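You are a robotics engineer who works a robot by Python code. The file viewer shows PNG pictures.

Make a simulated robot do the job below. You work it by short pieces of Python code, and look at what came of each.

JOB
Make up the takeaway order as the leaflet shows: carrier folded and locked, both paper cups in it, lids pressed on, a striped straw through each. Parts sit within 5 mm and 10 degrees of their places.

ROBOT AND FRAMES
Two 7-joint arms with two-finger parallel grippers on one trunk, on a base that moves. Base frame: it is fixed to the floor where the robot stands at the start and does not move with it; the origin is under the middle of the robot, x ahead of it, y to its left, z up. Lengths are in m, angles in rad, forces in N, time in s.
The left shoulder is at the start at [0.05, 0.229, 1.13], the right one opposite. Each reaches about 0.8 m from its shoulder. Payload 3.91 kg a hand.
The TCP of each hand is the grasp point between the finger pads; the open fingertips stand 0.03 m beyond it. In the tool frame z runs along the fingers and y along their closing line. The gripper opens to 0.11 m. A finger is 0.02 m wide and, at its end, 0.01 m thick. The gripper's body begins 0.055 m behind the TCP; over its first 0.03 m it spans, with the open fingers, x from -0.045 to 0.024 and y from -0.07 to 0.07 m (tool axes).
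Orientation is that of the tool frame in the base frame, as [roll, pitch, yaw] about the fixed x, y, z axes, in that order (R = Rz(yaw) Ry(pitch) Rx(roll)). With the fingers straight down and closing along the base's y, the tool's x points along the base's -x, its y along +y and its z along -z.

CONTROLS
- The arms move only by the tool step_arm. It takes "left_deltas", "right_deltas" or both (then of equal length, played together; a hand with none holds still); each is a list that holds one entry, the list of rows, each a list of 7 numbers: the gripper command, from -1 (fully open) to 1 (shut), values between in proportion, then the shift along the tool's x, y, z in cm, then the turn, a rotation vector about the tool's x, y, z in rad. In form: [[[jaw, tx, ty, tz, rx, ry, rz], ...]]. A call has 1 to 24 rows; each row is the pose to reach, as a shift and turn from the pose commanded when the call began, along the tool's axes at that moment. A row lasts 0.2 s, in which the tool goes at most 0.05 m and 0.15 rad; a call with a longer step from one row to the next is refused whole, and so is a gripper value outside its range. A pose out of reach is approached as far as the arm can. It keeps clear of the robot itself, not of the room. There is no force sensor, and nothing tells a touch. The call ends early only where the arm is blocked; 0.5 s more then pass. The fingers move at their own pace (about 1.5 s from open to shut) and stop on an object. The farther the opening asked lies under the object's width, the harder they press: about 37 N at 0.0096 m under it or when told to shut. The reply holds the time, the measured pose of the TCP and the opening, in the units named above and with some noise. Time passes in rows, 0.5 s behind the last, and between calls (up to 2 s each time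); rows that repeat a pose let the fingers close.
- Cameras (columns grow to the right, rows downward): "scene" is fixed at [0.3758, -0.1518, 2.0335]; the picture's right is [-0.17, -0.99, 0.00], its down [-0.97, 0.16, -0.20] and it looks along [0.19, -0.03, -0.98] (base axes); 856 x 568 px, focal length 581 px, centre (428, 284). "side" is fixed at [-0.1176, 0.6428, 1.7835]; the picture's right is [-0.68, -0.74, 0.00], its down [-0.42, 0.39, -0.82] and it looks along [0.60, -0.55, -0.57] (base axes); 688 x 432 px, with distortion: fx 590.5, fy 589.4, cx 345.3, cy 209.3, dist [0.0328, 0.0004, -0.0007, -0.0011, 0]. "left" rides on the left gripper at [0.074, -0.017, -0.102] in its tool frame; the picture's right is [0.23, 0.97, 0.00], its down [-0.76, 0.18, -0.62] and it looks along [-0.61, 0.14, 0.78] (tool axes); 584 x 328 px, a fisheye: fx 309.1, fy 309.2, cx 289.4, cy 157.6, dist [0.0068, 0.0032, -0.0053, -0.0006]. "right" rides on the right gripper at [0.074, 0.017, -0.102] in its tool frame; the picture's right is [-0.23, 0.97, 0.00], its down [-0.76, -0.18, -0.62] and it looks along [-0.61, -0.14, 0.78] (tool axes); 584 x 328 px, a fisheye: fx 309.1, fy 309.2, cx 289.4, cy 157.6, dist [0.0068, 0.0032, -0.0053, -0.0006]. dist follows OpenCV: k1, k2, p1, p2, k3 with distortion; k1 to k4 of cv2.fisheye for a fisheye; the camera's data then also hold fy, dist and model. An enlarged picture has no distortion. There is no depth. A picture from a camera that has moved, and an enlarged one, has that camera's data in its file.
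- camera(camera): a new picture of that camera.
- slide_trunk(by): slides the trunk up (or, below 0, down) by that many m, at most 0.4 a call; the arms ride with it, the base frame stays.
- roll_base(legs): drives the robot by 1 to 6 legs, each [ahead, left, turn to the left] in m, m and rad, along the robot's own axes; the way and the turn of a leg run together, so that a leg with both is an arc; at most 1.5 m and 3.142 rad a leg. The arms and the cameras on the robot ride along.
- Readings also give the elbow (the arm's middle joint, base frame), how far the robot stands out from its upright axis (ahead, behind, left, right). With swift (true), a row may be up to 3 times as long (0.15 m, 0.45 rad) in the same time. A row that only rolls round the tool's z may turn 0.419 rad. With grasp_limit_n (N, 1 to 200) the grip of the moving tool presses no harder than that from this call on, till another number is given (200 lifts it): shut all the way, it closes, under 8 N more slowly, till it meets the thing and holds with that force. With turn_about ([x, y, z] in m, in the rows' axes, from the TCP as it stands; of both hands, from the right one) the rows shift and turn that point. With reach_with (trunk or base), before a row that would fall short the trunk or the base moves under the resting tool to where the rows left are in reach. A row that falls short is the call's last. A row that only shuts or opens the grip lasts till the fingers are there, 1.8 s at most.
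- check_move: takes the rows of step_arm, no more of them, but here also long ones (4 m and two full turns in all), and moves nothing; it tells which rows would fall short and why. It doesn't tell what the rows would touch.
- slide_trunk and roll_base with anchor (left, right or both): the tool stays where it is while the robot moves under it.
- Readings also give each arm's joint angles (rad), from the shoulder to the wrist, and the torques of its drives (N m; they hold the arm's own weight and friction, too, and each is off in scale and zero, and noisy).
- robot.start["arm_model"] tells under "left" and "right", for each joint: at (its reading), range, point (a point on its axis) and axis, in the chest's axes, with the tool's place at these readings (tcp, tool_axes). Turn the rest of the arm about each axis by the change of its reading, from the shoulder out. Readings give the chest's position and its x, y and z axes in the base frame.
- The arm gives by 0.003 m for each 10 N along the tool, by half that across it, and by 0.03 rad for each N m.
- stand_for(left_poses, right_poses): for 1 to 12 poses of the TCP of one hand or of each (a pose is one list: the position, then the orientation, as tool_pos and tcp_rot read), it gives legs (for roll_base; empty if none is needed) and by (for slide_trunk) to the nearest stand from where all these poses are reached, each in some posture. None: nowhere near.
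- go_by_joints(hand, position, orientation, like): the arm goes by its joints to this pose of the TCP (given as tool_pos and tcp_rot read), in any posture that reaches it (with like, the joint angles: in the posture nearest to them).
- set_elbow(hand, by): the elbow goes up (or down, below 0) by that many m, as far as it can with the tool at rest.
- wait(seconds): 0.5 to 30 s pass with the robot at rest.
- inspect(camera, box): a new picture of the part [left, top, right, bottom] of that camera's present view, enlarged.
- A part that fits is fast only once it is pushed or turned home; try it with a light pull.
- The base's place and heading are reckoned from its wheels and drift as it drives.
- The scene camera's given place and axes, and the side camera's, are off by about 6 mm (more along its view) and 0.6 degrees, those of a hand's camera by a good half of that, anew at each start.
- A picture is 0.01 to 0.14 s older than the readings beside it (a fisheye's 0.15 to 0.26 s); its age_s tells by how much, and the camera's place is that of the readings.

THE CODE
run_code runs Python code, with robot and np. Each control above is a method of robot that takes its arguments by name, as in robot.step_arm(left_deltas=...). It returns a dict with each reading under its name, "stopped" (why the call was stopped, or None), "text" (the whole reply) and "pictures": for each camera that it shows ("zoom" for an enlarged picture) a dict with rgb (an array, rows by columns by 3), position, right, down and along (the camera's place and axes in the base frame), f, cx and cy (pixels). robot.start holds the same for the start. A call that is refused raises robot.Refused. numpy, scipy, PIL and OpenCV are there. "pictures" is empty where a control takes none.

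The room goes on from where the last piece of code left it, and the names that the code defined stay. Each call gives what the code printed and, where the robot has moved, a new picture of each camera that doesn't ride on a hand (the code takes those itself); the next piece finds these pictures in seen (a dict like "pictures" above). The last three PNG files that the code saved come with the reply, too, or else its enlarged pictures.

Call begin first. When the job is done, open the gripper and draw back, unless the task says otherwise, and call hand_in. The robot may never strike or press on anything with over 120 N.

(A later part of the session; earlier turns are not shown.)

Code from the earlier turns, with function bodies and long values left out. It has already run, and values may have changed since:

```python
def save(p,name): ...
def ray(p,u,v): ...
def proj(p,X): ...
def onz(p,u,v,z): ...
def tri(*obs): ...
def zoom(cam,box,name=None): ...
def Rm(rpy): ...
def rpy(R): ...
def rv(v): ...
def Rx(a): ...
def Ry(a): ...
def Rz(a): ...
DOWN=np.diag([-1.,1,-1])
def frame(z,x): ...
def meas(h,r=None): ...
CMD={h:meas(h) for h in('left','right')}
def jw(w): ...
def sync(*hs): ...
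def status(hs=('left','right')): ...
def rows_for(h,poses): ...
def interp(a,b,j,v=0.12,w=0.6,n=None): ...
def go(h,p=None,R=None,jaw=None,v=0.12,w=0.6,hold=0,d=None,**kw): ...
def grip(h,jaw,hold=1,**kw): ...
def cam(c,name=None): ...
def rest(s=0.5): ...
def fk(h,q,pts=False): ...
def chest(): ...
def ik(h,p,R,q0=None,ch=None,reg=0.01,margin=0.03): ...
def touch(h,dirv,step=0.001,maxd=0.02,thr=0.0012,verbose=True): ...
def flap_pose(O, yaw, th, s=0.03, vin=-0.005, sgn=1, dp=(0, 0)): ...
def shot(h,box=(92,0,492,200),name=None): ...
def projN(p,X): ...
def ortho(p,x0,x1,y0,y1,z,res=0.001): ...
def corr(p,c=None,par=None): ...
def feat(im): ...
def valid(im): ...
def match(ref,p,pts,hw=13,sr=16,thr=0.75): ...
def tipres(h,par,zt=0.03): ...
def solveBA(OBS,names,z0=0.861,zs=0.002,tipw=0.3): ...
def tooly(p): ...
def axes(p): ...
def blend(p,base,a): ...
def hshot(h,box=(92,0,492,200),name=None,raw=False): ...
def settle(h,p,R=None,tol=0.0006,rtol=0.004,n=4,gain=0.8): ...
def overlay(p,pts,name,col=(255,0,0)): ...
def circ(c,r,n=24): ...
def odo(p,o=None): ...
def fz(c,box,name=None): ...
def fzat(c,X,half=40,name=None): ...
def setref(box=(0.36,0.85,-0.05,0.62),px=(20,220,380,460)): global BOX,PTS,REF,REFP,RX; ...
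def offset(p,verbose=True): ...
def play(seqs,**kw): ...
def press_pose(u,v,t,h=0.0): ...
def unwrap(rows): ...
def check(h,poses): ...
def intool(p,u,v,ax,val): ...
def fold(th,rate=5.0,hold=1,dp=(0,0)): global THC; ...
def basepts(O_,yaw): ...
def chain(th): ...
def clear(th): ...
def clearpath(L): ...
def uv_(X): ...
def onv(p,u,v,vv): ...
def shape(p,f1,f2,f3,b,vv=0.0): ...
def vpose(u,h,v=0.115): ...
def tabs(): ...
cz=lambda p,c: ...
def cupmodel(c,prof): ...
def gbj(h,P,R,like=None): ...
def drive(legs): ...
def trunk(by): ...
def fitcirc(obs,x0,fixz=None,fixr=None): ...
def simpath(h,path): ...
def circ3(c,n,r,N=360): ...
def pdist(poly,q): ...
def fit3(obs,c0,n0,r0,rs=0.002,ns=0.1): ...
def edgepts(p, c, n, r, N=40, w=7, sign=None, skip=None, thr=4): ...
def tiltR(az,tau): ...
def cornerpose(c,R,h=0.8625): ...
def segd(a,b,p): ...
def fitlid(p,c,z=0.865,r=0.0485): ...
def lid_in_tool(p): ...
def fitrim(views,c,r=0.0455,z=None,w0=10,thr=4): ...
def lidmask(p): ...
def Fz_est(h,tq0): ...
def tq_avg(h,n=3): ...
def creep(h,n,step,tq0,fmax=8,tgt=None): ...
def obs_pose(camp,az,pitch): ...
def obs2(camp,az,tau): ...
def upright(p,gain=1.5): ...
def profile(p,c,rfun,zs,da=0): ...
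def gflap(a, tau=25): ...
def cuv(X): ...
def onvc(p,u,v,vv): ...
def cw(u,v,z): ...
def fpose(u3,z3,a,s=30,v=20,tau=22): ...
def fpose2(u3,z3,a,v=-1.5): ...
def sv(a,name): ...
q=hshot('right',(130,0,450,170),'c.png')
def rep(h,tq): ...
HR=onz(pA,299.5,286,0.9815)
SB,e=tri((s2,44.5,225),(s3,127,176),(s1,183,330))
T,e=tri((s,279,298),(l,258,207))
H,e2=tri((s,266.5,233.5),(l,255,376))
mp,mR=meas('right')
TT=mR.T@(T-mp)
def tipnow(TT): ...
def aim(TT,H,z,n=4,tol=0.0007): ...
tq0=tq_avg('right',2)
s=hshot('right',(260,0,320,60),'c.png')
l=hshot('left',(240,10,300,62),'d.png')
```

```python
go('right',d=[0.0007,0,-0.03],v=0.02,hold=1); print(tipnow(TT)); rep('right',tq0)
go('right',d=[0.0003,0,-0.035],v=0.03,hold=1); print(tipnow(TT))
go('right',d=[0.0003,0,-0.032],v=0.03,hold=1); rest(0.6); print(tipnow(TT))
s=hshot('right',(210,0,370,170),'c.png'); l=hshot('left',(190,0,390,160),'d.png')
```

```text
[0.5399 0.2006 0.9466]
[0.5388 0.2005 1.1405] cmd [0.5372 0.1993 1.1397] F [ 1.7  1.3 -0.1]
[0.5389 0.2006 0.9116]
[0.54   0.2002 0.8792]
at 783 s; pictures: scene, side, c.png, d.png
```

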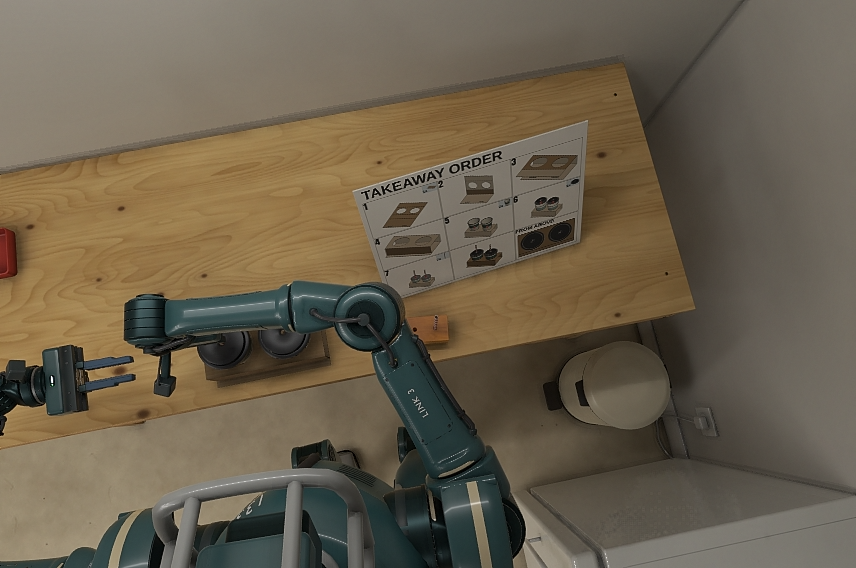

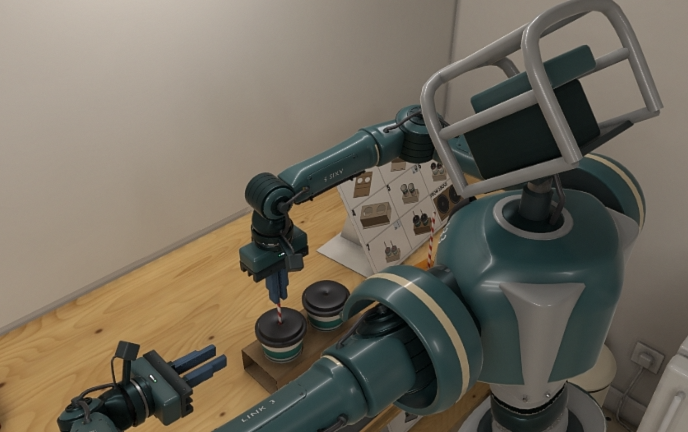

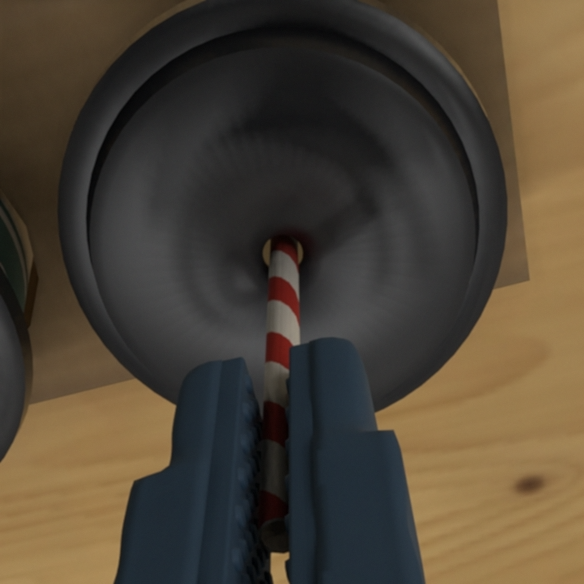

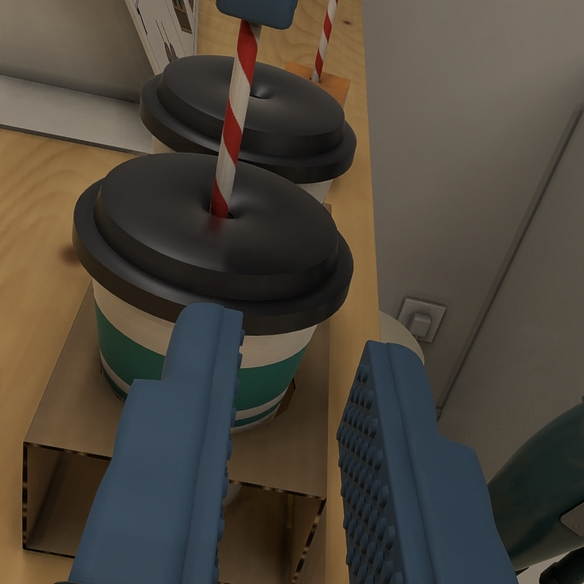

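```python
go('right',d=[-0.0006,0,-0.003],v=0.01,hold=1)
tq0=tq_avg('right',2); print(tipnow(TT))
creep('right',12,0.0013,tq0,fmax=4.0); rest(0.6); print(tipnow(TT)); rep('right',tq0)
s=hshot('right',(210,0,370,170),'c.png')
```

```text
[0.5379 0.1991 0.8768]
[0.5374 0.2    1.0697] lag 1.3 F [-0.9 -2.1  1. ] rot [-0.002  0.002 -0.005] 0.0056
[0.5395 0.2    1.0684] lag 1.3 F [0.2 0.2 0.1] rot [-0.002  0.002 -0.005] 0.0056
[0.5385 0.2    1.0659] lag 0.1 F [0.2 0.1 1. ] rot [-0.002  0.002 -0.005] 0.0056
[0.5384 0.2001 1.0656] lag 1.1 F [-0.9 -1.7  3.2] rot [ 0.001  0.002 -0.005] 0.0056
[0.5384 0.2001 1.0656] lag 2.4 F [0.6 0.4 2.2] rot [ 0.001  0.002 -0.005] 0.0056
[0.5383 0.2001 1.0654] lag 3.5 F [-0.5 -1.4  7.8] rot [ 0.001 -0.    -0.005] 0.0056
[0.5401 0.1999 0.8704]
[0.5386 0.1998 1.0643] cmd [0.5372 0.1993 1.0619] F [-0.4 -0.7  6.2]
at 788 s; pictures: scene, side, c.png
```

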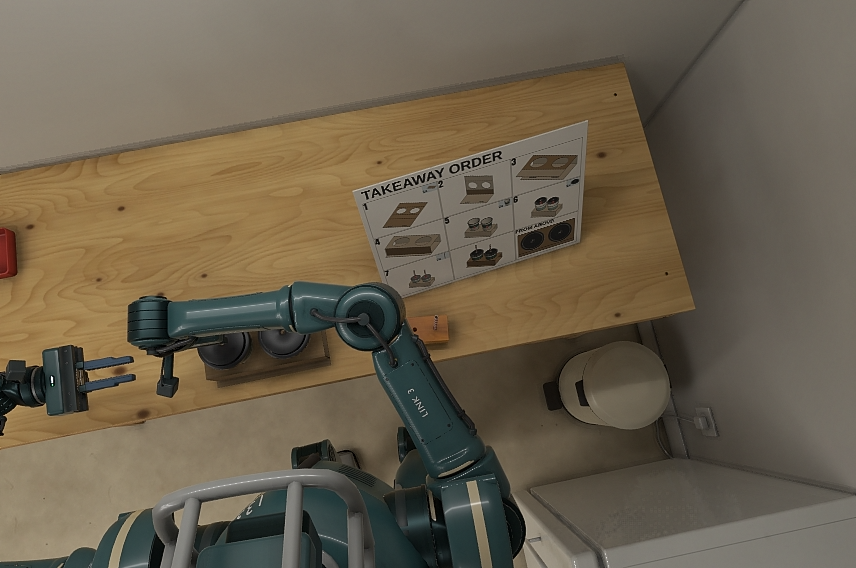

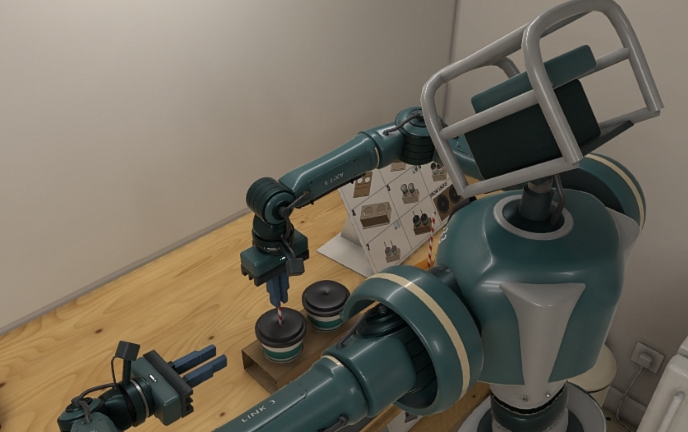

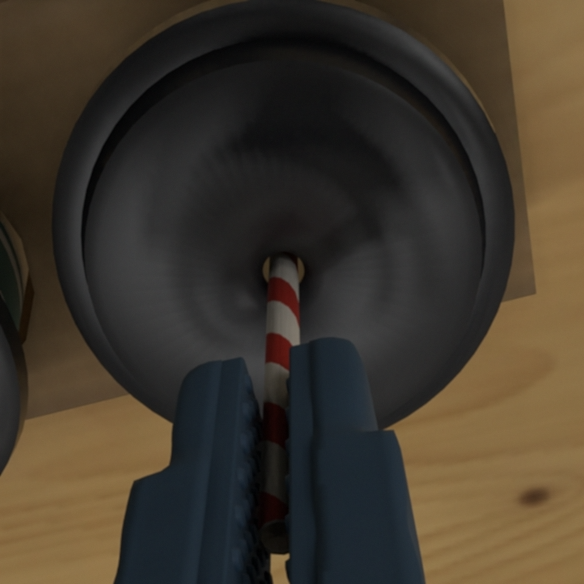

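```python
Lf=[(178,238),(185,262),(200,278),(222,286),(245,281),(262,264)]
for z in (0.864,0.868,0.872,0.876):
    print(z,fitcirc([(q,Lf)],[0.5427,0.0892,z,0.029],fixz=z))
go('right',d=[0,0,0.0022],v=0.01,hold=1); rest(0.5); rep('right',tq0)
l0=hshot('left',(215,20,335,130),'c.png')
go('right',d=[0,0,0.005],v=0.006,hold=1); rest(0.6); rep('right',tq0)
l1=hshot('left',(215,20,335,130),'c.png')
sv(np.hstack([l0['rgb'],l1['rgb']]),'c.png')
```

```text
0.864 (array([0.5431, 0.0883, 0.864 , 0.0312]), np.float64(0.29))
0.868 (array([0.542 , 0.0891, 0.868 , 0.0309]), np.float64(0.28))
0.872 (array([0.5409, 0.0899, 0.872 , 0.0305]), np.float64(0.28))
0.876 (array([0.5398, 0.0906, 0.876 , 0.0301]), np.float64(0.27))
[0.5359 0.1981 1.0665] cmd [0.5372 0.1993 1.0641] F [ 0.  -0.4  3.3]
[0.5367 0.201  1.0698] cmd [0.5372 0.1993 1.0691] F [-0.1 -0.7  0.3]
at 792 s; pictures: scene, side, c.png
```

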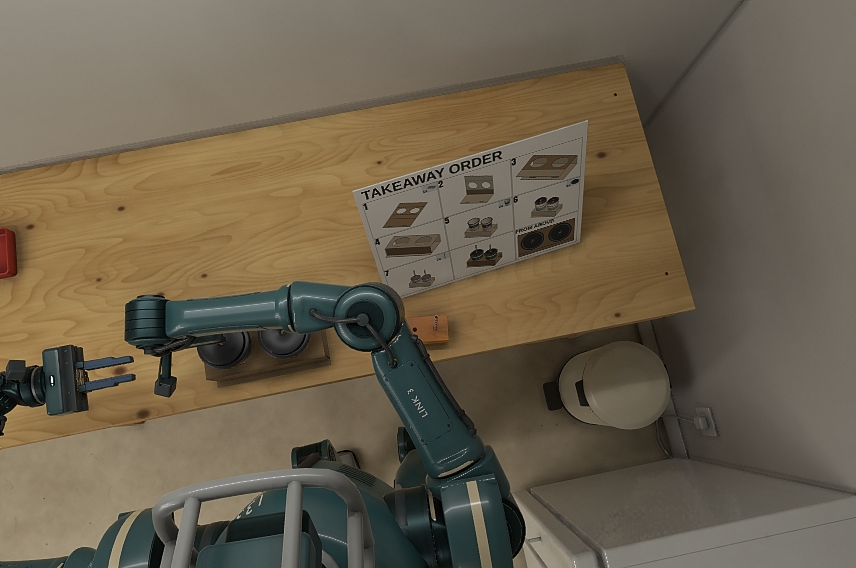

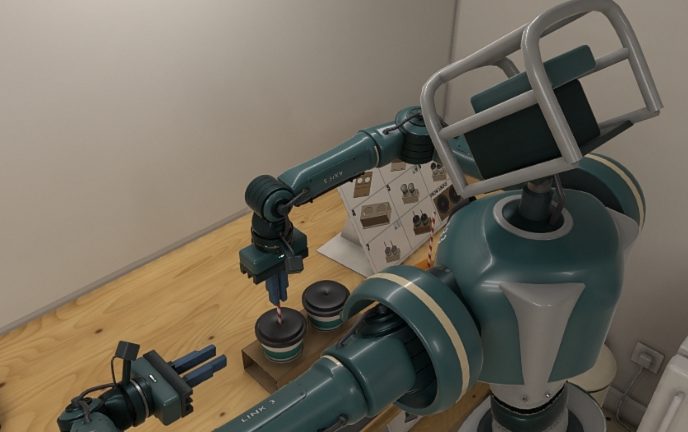

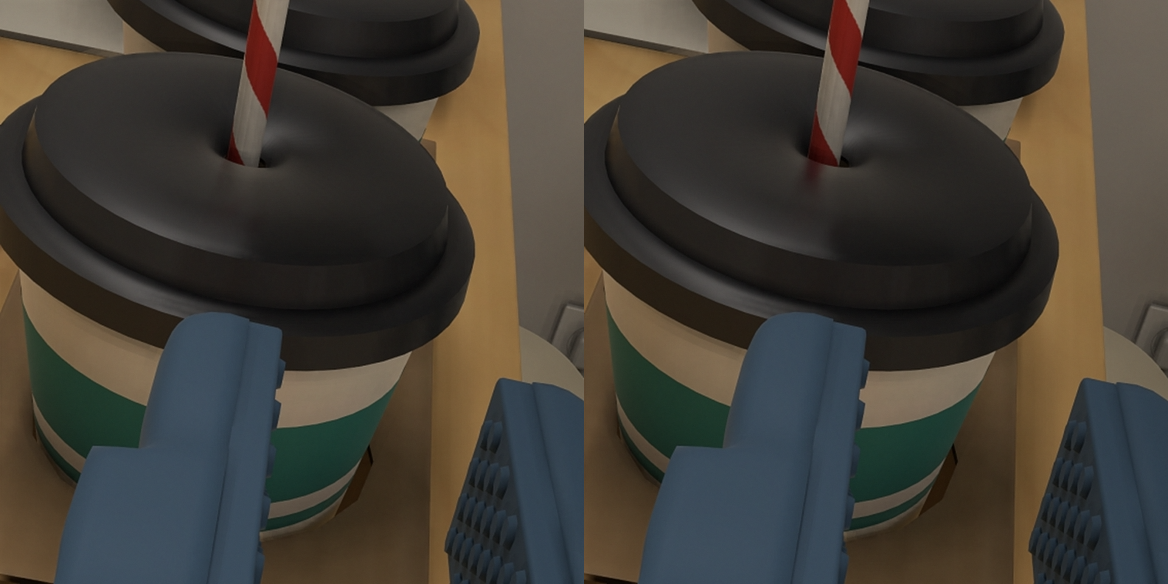

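```python
go('right',d=[0,0,-0.0062],v=0.006,hold=1); rest(0.5); rep('right',tq0); print(tipnow(TT))
s=hshot('right',(210,0,370,170),'c0.png')
go('right',d=[0,0,0.001],v=0.006,hold=1)
grip('right',jw(0.012),hold=2); grip('right',jw(0.024),hold=1)
go('right',d=[0,0,0.075],v=0.04,hold=1); rest(0.6)
s=hshot('right',(210,0,370,170),'c.png'); l=hshot('left',(190,0,390,160),'d.png')
```

```text
[0.5375 0.2003 1.0657] cmd [0.5372 0.1993 1.0629] F [-0.1 -0.1  5.2]
[0.539  0.2008 0.8718]
at 799 s; pictures: scene, side, c0.png, c.png, d.png
```

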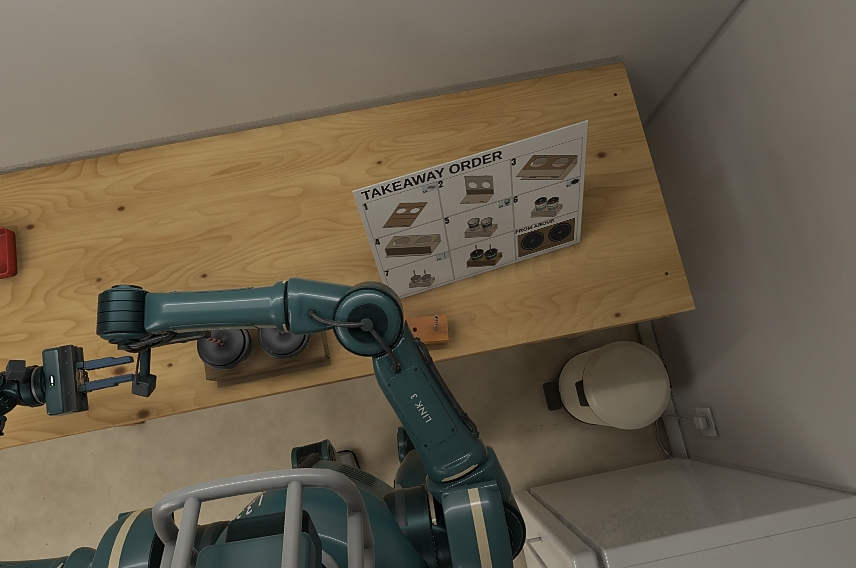

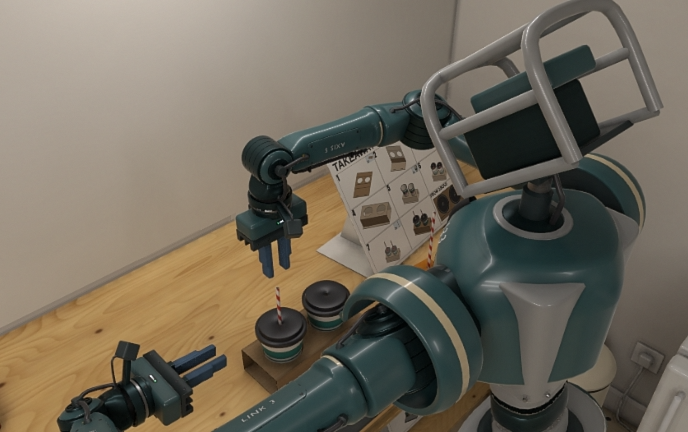

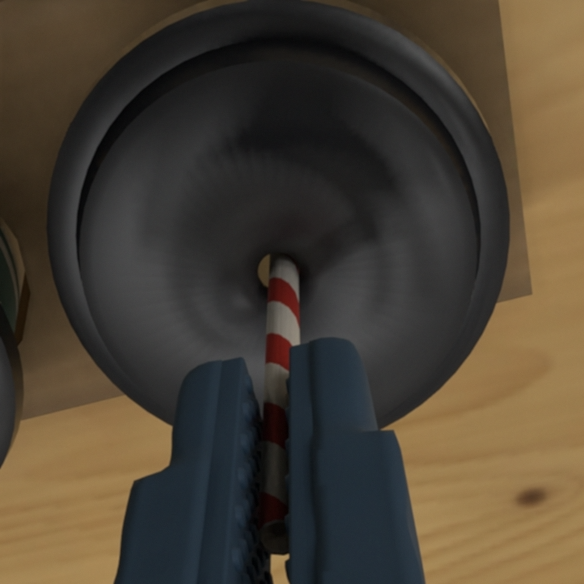

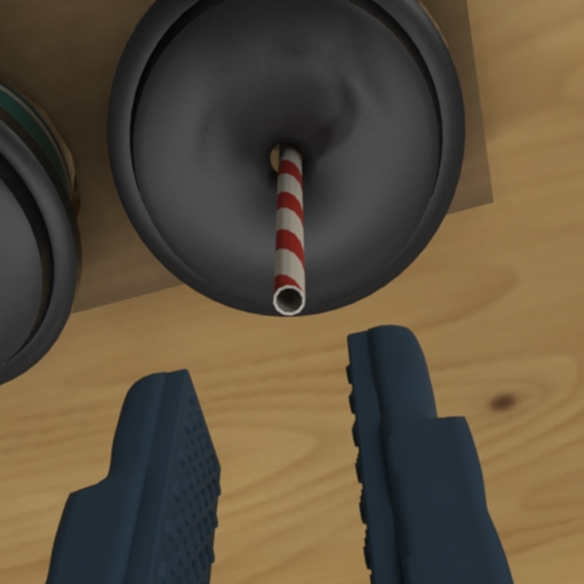

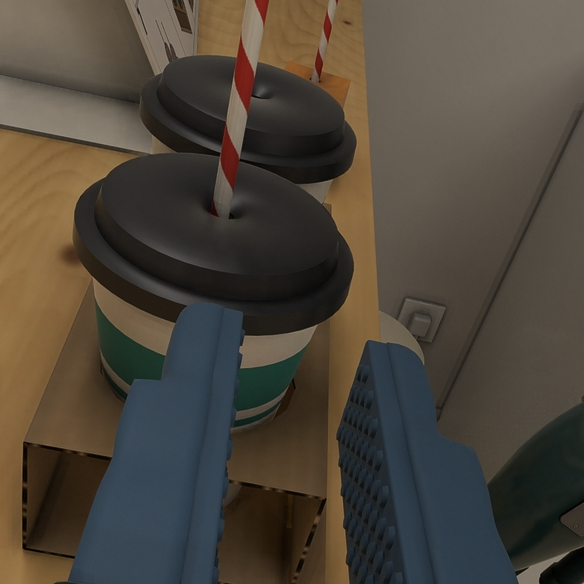

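```python
print(onz(s,289.5,300,1.0712))
go('left',d=[-0.025,0,0.005],v=0.05)
go('right',[0.53,0.05,1.16],DOWN,v=0.1)
go('right',[*SB[:2],1.135],DOWN,jaw=jw(0.022),v=0.1,hold=1,grasp_limit_n=4)
print(settle('right',[*SB[:2],1.105],DOWN,n=3,gain=1.0)); rest(0.5)
s=hshot('right',(210,30,370,170),'c.png'); overlay(s,[SB],'c.png')
```

```text
[0.5376 0.2005 1.0712]
[0.0535 2.6559 0.1   ]
at 808 s; pictures: scene, side, c.png
```

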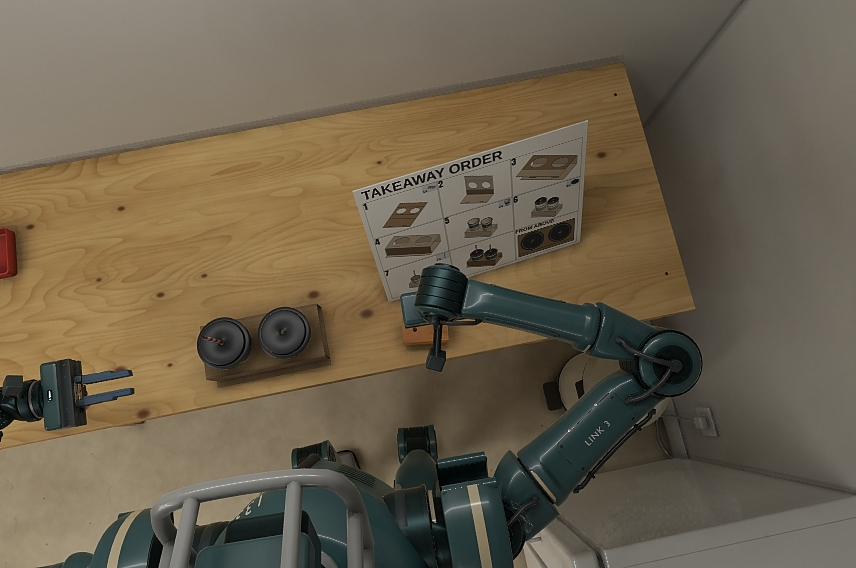

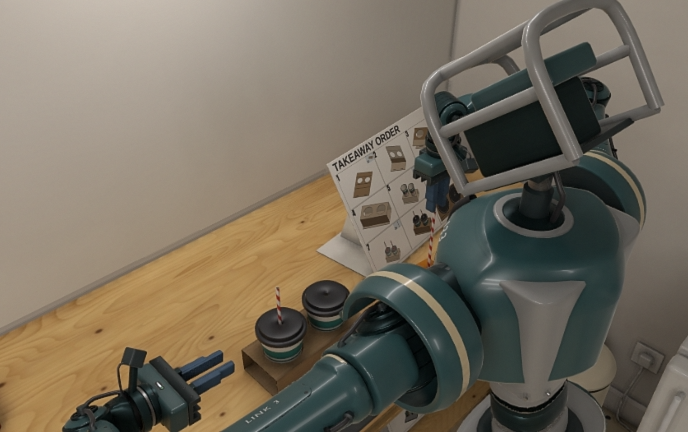

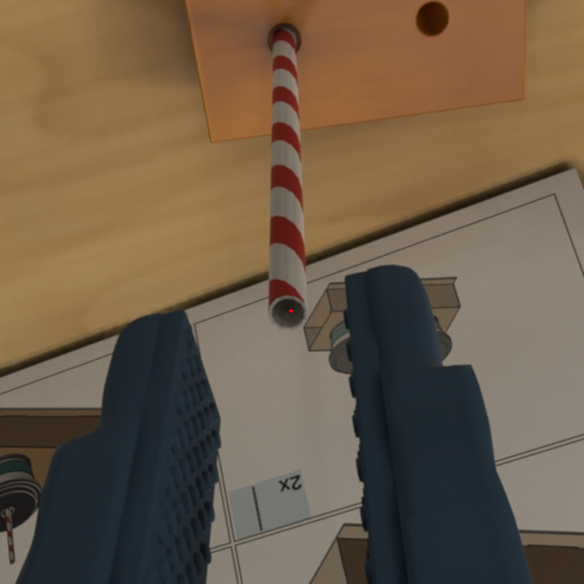

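```python
PS=np.array([SB[0]-0.0002,SB[1]-0.0003,1.0594])
go('right',PS,DOWN,v=0.04,hold=1); e=settle('right',PS,DOWN,n=3); print(e)
if np.abs(e[1])>0.9: e=settle('right',PS,DOWN,n=3,gain=0.5); print(e)
print(grip('right',jw(0.010),hold=1,grasp_limit_n=4))
print(grip('right',jw(0.004),hold=4,grasp_limit_n=4)); rest(0.5); status(['right'])
s=hshot('right',(210,0,370,170),'c.png')
```

```text
[-1.6465 -0.3441  0.5   ]
0.0092
0.0054
right p [ 0.5105 -0.19    1.0588] err mm [1.6 1.9 0.5] rot err [-0.003 -0.002  0.001] w 0.0054 q [1.712, 1.049, -1.672, 2.241, -1.503, 1.548, -1.948] tq [9.33, -0.24, 5.61, -0.85, 0.03, 0.05, -0.03]
at 814 s; pictures: scene, side, c.png
```

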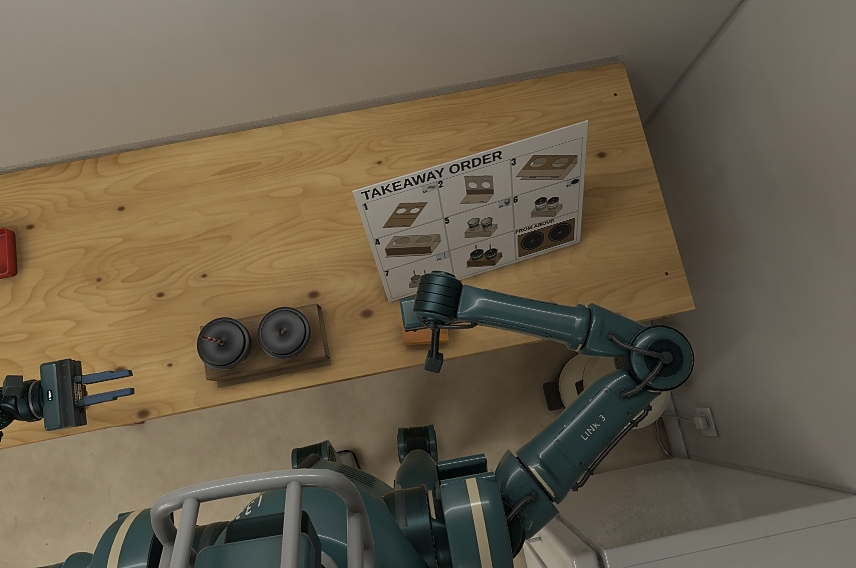

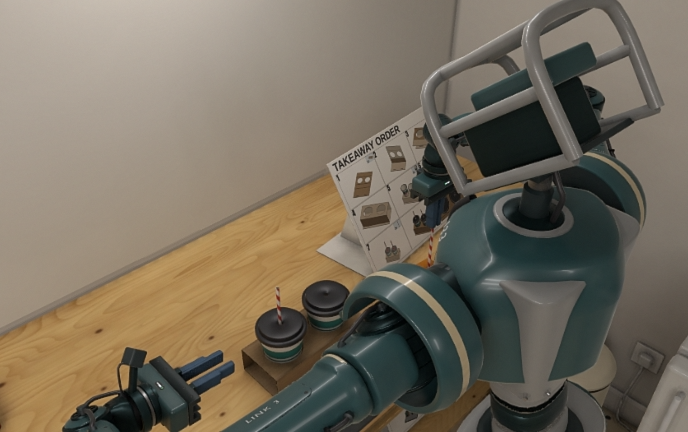

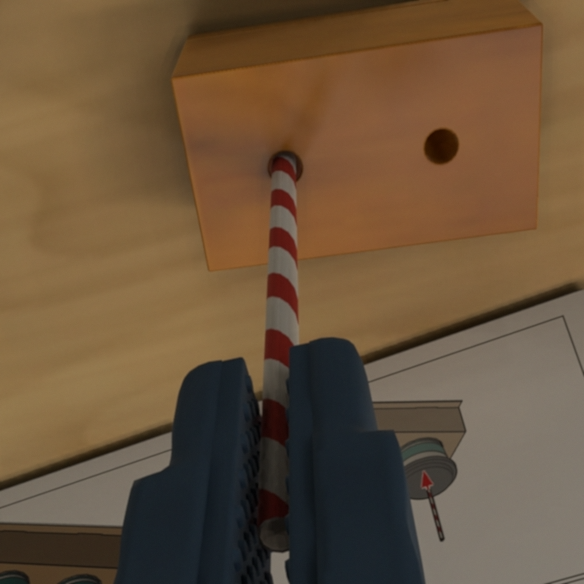

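```python
go('right',d=[0.0006,0.0008,0.02],v=0.02)
go('right',d=[0,0,0.05],v=0.03)
go('right',[*CMD['right'][0][:2],1.215],v=0.06,hold=1); rest(0.5)
s=hshot('right',(210,0,370,170),'c0.png')
go('right',[HR[0]-0.002,HR[1],1.215],DOWN,v=0.08)
go('right',[HR[0]-0.002,HR[1],1.192],DOWN,v=0.03,hold=1); rest(0.6); status()
s=hshot('right',(260,0,320,60),'c.png')
base=cam('left'); uv=projN(base,np.array([HR]))[0]; print(uv)
BX=(int(uv[0])-25,max(0,int(uv[1])-30),int(uv[0])+25,int(uv[1])+15)
l=hshot('left',BX,'d.png')
```

```text
left p [0.4879 0.3717 1.0379] err mm [-2.2  1.5  2.9] rot err [ 0.    -0.002  0.005] w 0.0203 q [0.941, 1.569, -1.489, 1.656, -0.101, 1.377, -2.105] tq [4.62, 6.4, 3.46, -0.12, 0.76, 0.44, -0.08]
right p [0.5382 0.0874 1.1929] err mm [ 0.1 -0.9  0.9] rot err [ 0.002 -0.003  0.001] w 0.0054 q [1.981, 0.086, -1.548, 1.545, -1.164, 1.634, -1.656] tq [12.42, 1.98, 6.02, -2.61, 0.05, 0.0, 0.0]
[254.6653   1.7591]
at 826 s; pictures: scene, side, c0.png, c.png, d.png
```

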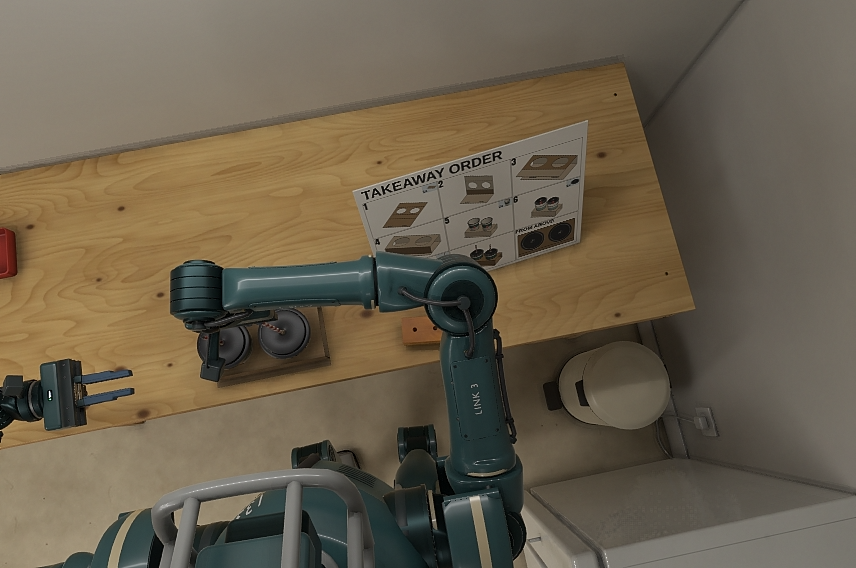

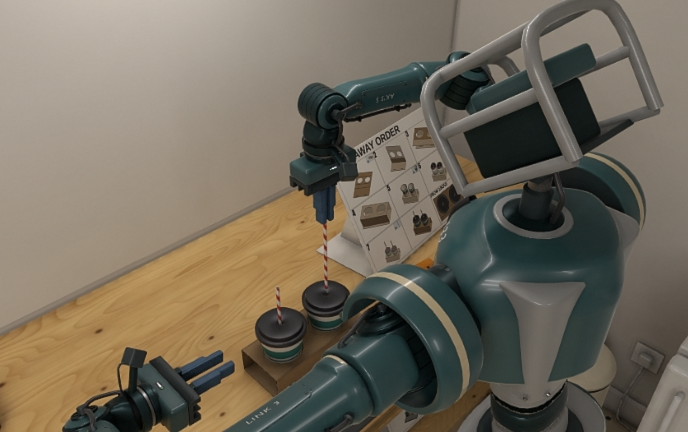

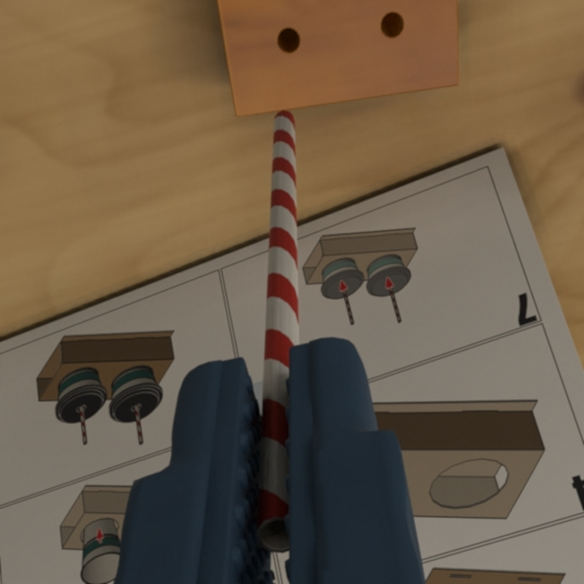

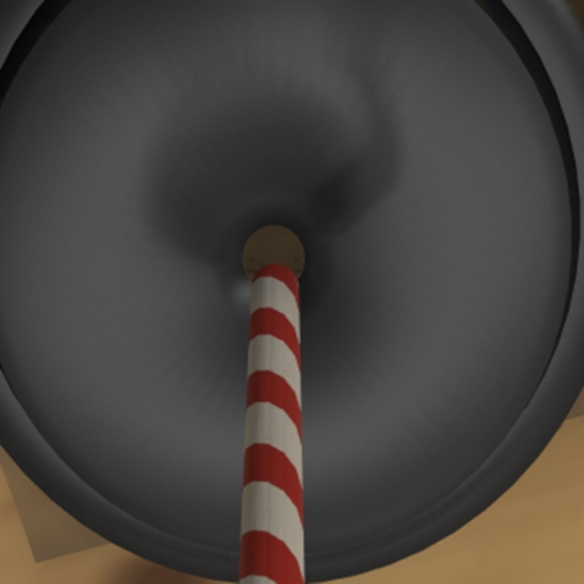

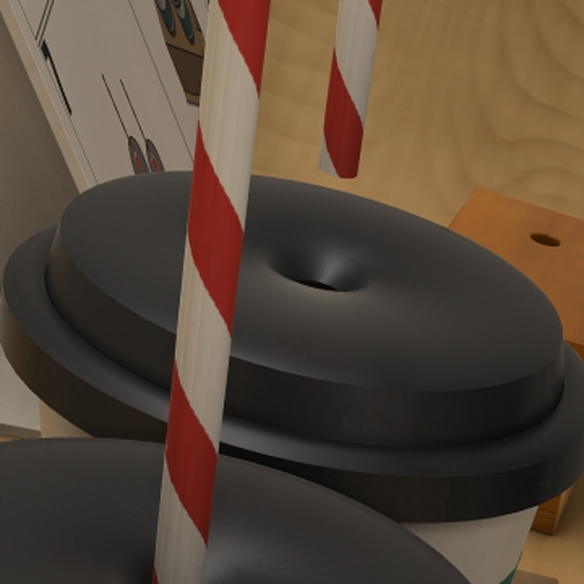

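```python
T,e=tri((s,276,287),(l,338,171)); H,e2=tri((s,274,256.5),(l,316,289)); print(T,e*1000,H,e2*1000,(H-T)*1000)
mp,mR=meas('right'); TT=mR.T@(T-mp); print('tip in tool',TT*1000)
aim(TT,H,0.9875); rest(0.6)
s=hshot('right',(260,0,320,60),'c.png'); l=hshot('left',BX,'d.png')
```

```text
[0.5387 0.0883 1.0001] [1.1278 1.1278] [0.5395 0.0878 0.9823] [1.2625 1.2625] [  0.7771  -0.5042 -17.807 ]
tip in tool [  0.0853   0.6039 192.8372]
err [  0.8  -0.5 -12.6]
err [ 0.2 -0.9 -0.9]
err [ 0.6 -1.1 -1.1]
err [-0.6  0.5  1.6]
at 829 s; pictures: scene, side, c.png, d.png
```

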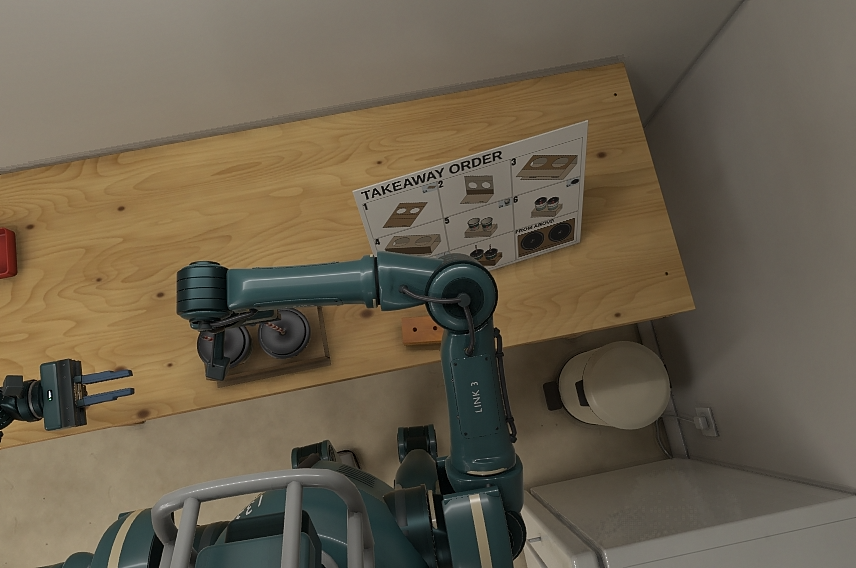

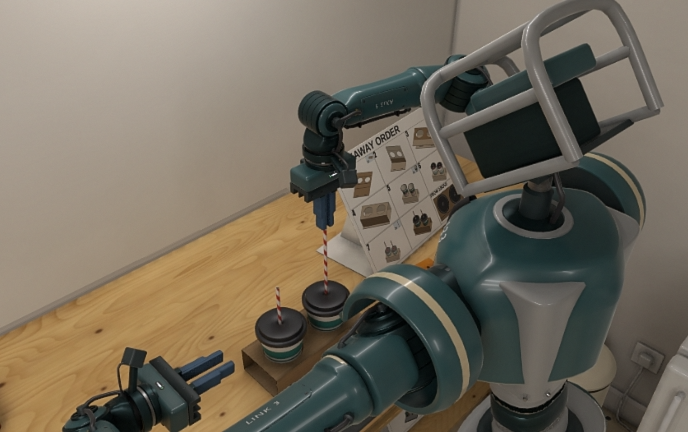

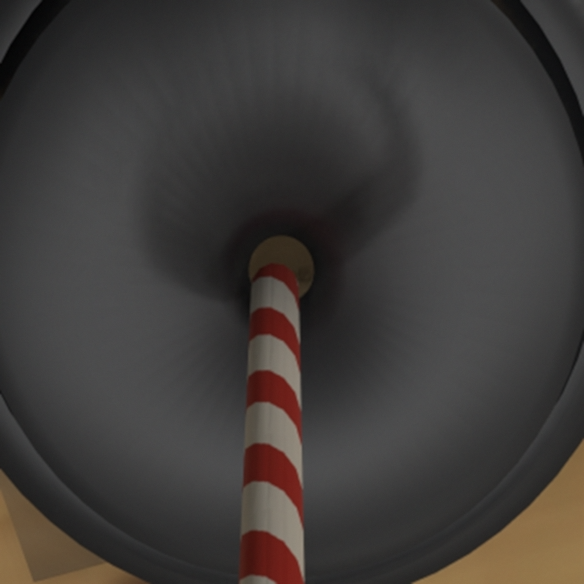

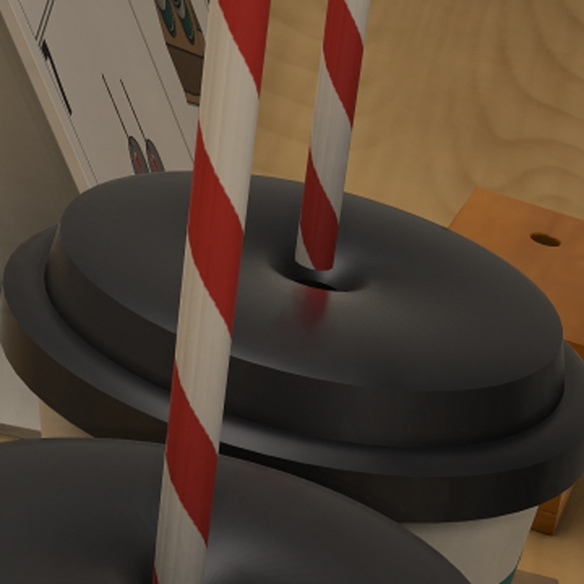

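```python
tq0=tq_avg('right',2)
go('right',d=[-0.0006,0.0003,-0.001],v=0.01); print(tipnow(TT))
go('right',d=[0,0,-0.008],v=0.008,hold=1); rest(0.6); print(tipnow(TT)); rep('right',tq0)
s=hshot('right',(260,0,320,60),'c.png'); l=hshot('left',BX,'d.png')
```

```text
[0.5395 0.0893 0.9863]
[0.5393 0.0901 0.9777]
[0.5392 0.0892 1.1705] cmd [0.5387 0.0869 1.1693] F [-0.6 -0.2 -0.3]
at 833 s; pictures: scene, side, c.png, d.png
```

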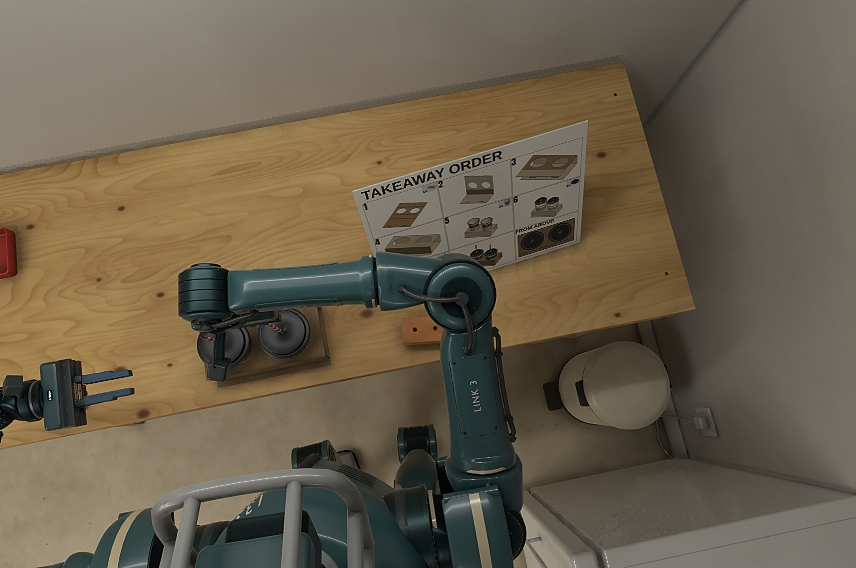

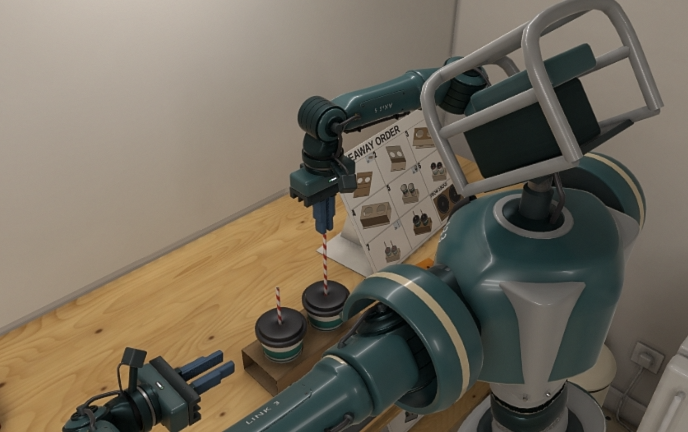

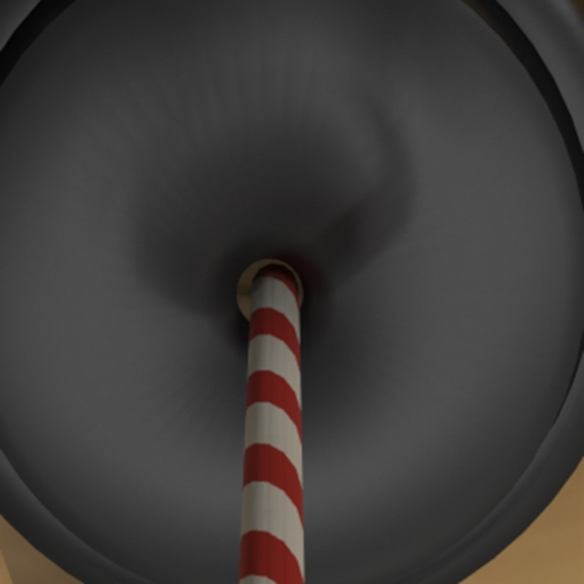

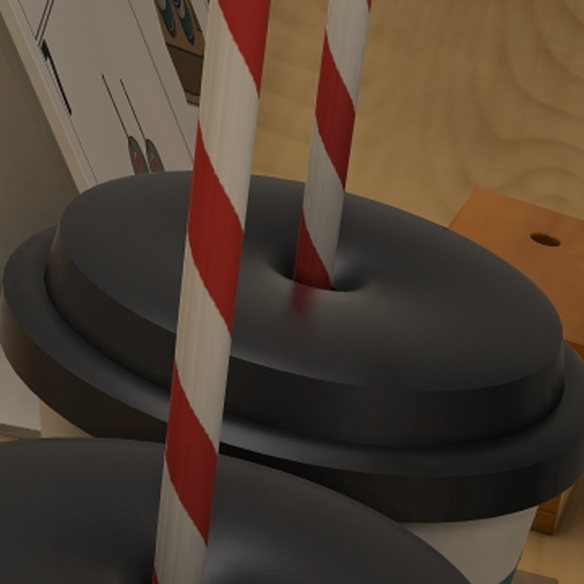

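```python
go('right',d=[-0.0003,-0.0003,-0.03],v=0.02,hold=1); print(tipnow(TT))
go('right',d=[0,0,-0.035],v=0.03,hold=1); print(tipnow(TT))
go('right',d=[0,0,-0.034],v=0.03,hold=1); print(tipnow(TT))
tq0=tq_avg('right',2)
creep('right',10,0.0013,tq0,fmax=4.0); rest(0.6); print(tipnow(TT)); rep('right',tq0)
s=hshot('right',(210,0,370,170),'c.png'); l=hshot('left',(190,0,390,160),'d.png')
```

```text
[0.5405 0.0874 0.9468]
[0.5407 0.0885 0.912 ]
[0.5401 0.0894 0.8775]
[0.5403 0.0897 1.0694] lag 0.4 F [-0.4 -1.9  2.7] rot [ 0.002 -0.003  0.001] 0.0054
[0.5398 0.0891 1.0684] lag 0.7 F [-0.2 -1.   1.7] rot [ 0.002 -0.001  0.001] 0.0054
[0.5399 0.088  1.0669] lag 0.5 F [0.2 0.3 1.4] rot [ 0.004 -0.003  0.001] 0.0054
[0.5386 0.0879 1.0663] lag 1.2 F [-0.4 -1.8  2.4] rot [ 0.004 -0.001 -0.001] 0.0054
[0.5395 0.0893 1.0666] lag 2.8 F [1.2 1.  2.1] rot [ 0.001 -0.003  0.001] 0.0054
[0.5397 0.0874 1.0659] lag 3.4 F [0.4 0.8 7.5] rot [ 0.006 -0.001 -0.004] 0.0055
[0.5399 0.0887 0.8729]
[0.5398 0.0874 1.0657] cmd [0.5384 0.0866 1.0625] F [-0.1 -1.3  7. ]
at 843 s; pictures: scene, side, c.png, d.png
```

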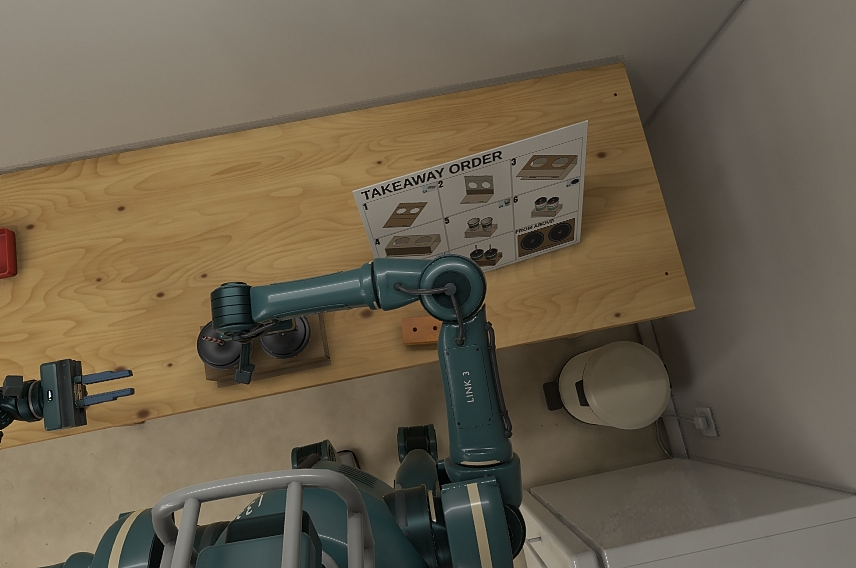

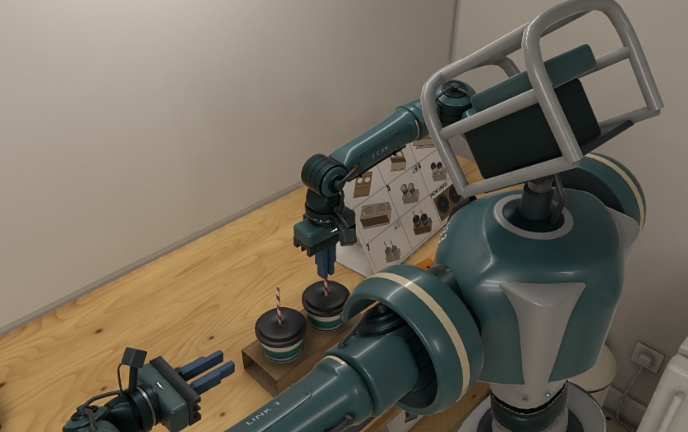

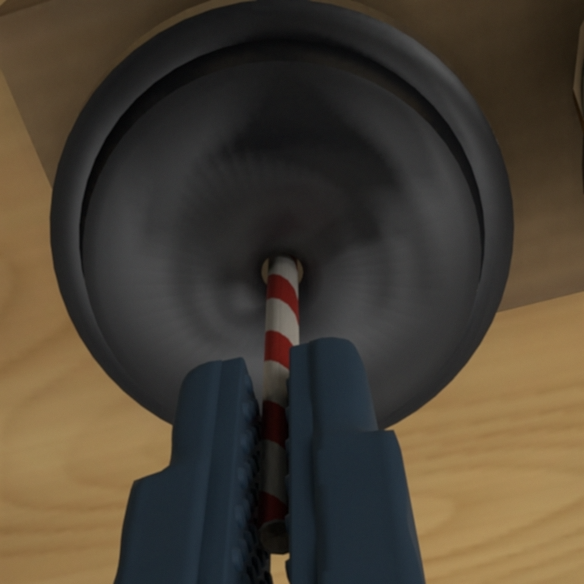

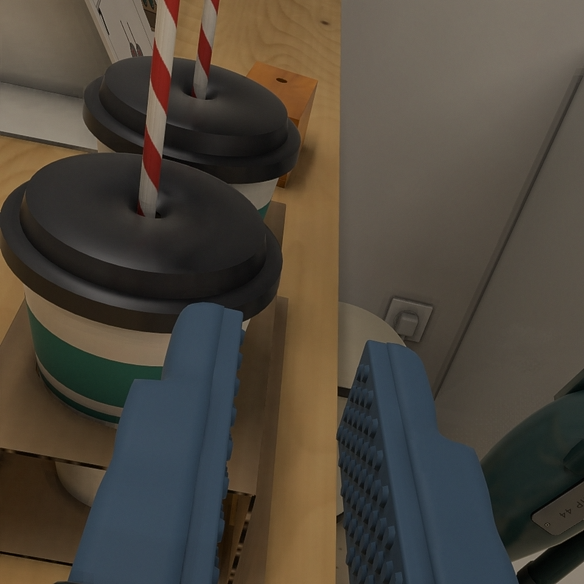

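```python
go('right',d=[0,0,0.0012],v=0.006,hold=1)
grip('right',jw(0.012),hold=2); grip('right',jw(0.03),hold=1)
go('right',d=[0,0,0.075],v=0.04,hold=1)
go('right',[0.535,0.14,1.16],DOWN,v=0.06,hold=1); rest(2.0)
f1=hshot('right',(180,0,400,130),'c.png')
go('right',[0.585,0.125,1.17],DOWN,v=0.06,hold=1); rest(0.6)
f2=hshot('right',(190,0,410,90),'d.png')
l=hshot('left',(170,0,350,110),'e.png')
```

```text
at 853 s; pictures: scene, side, c.png, d.png, e.png
```

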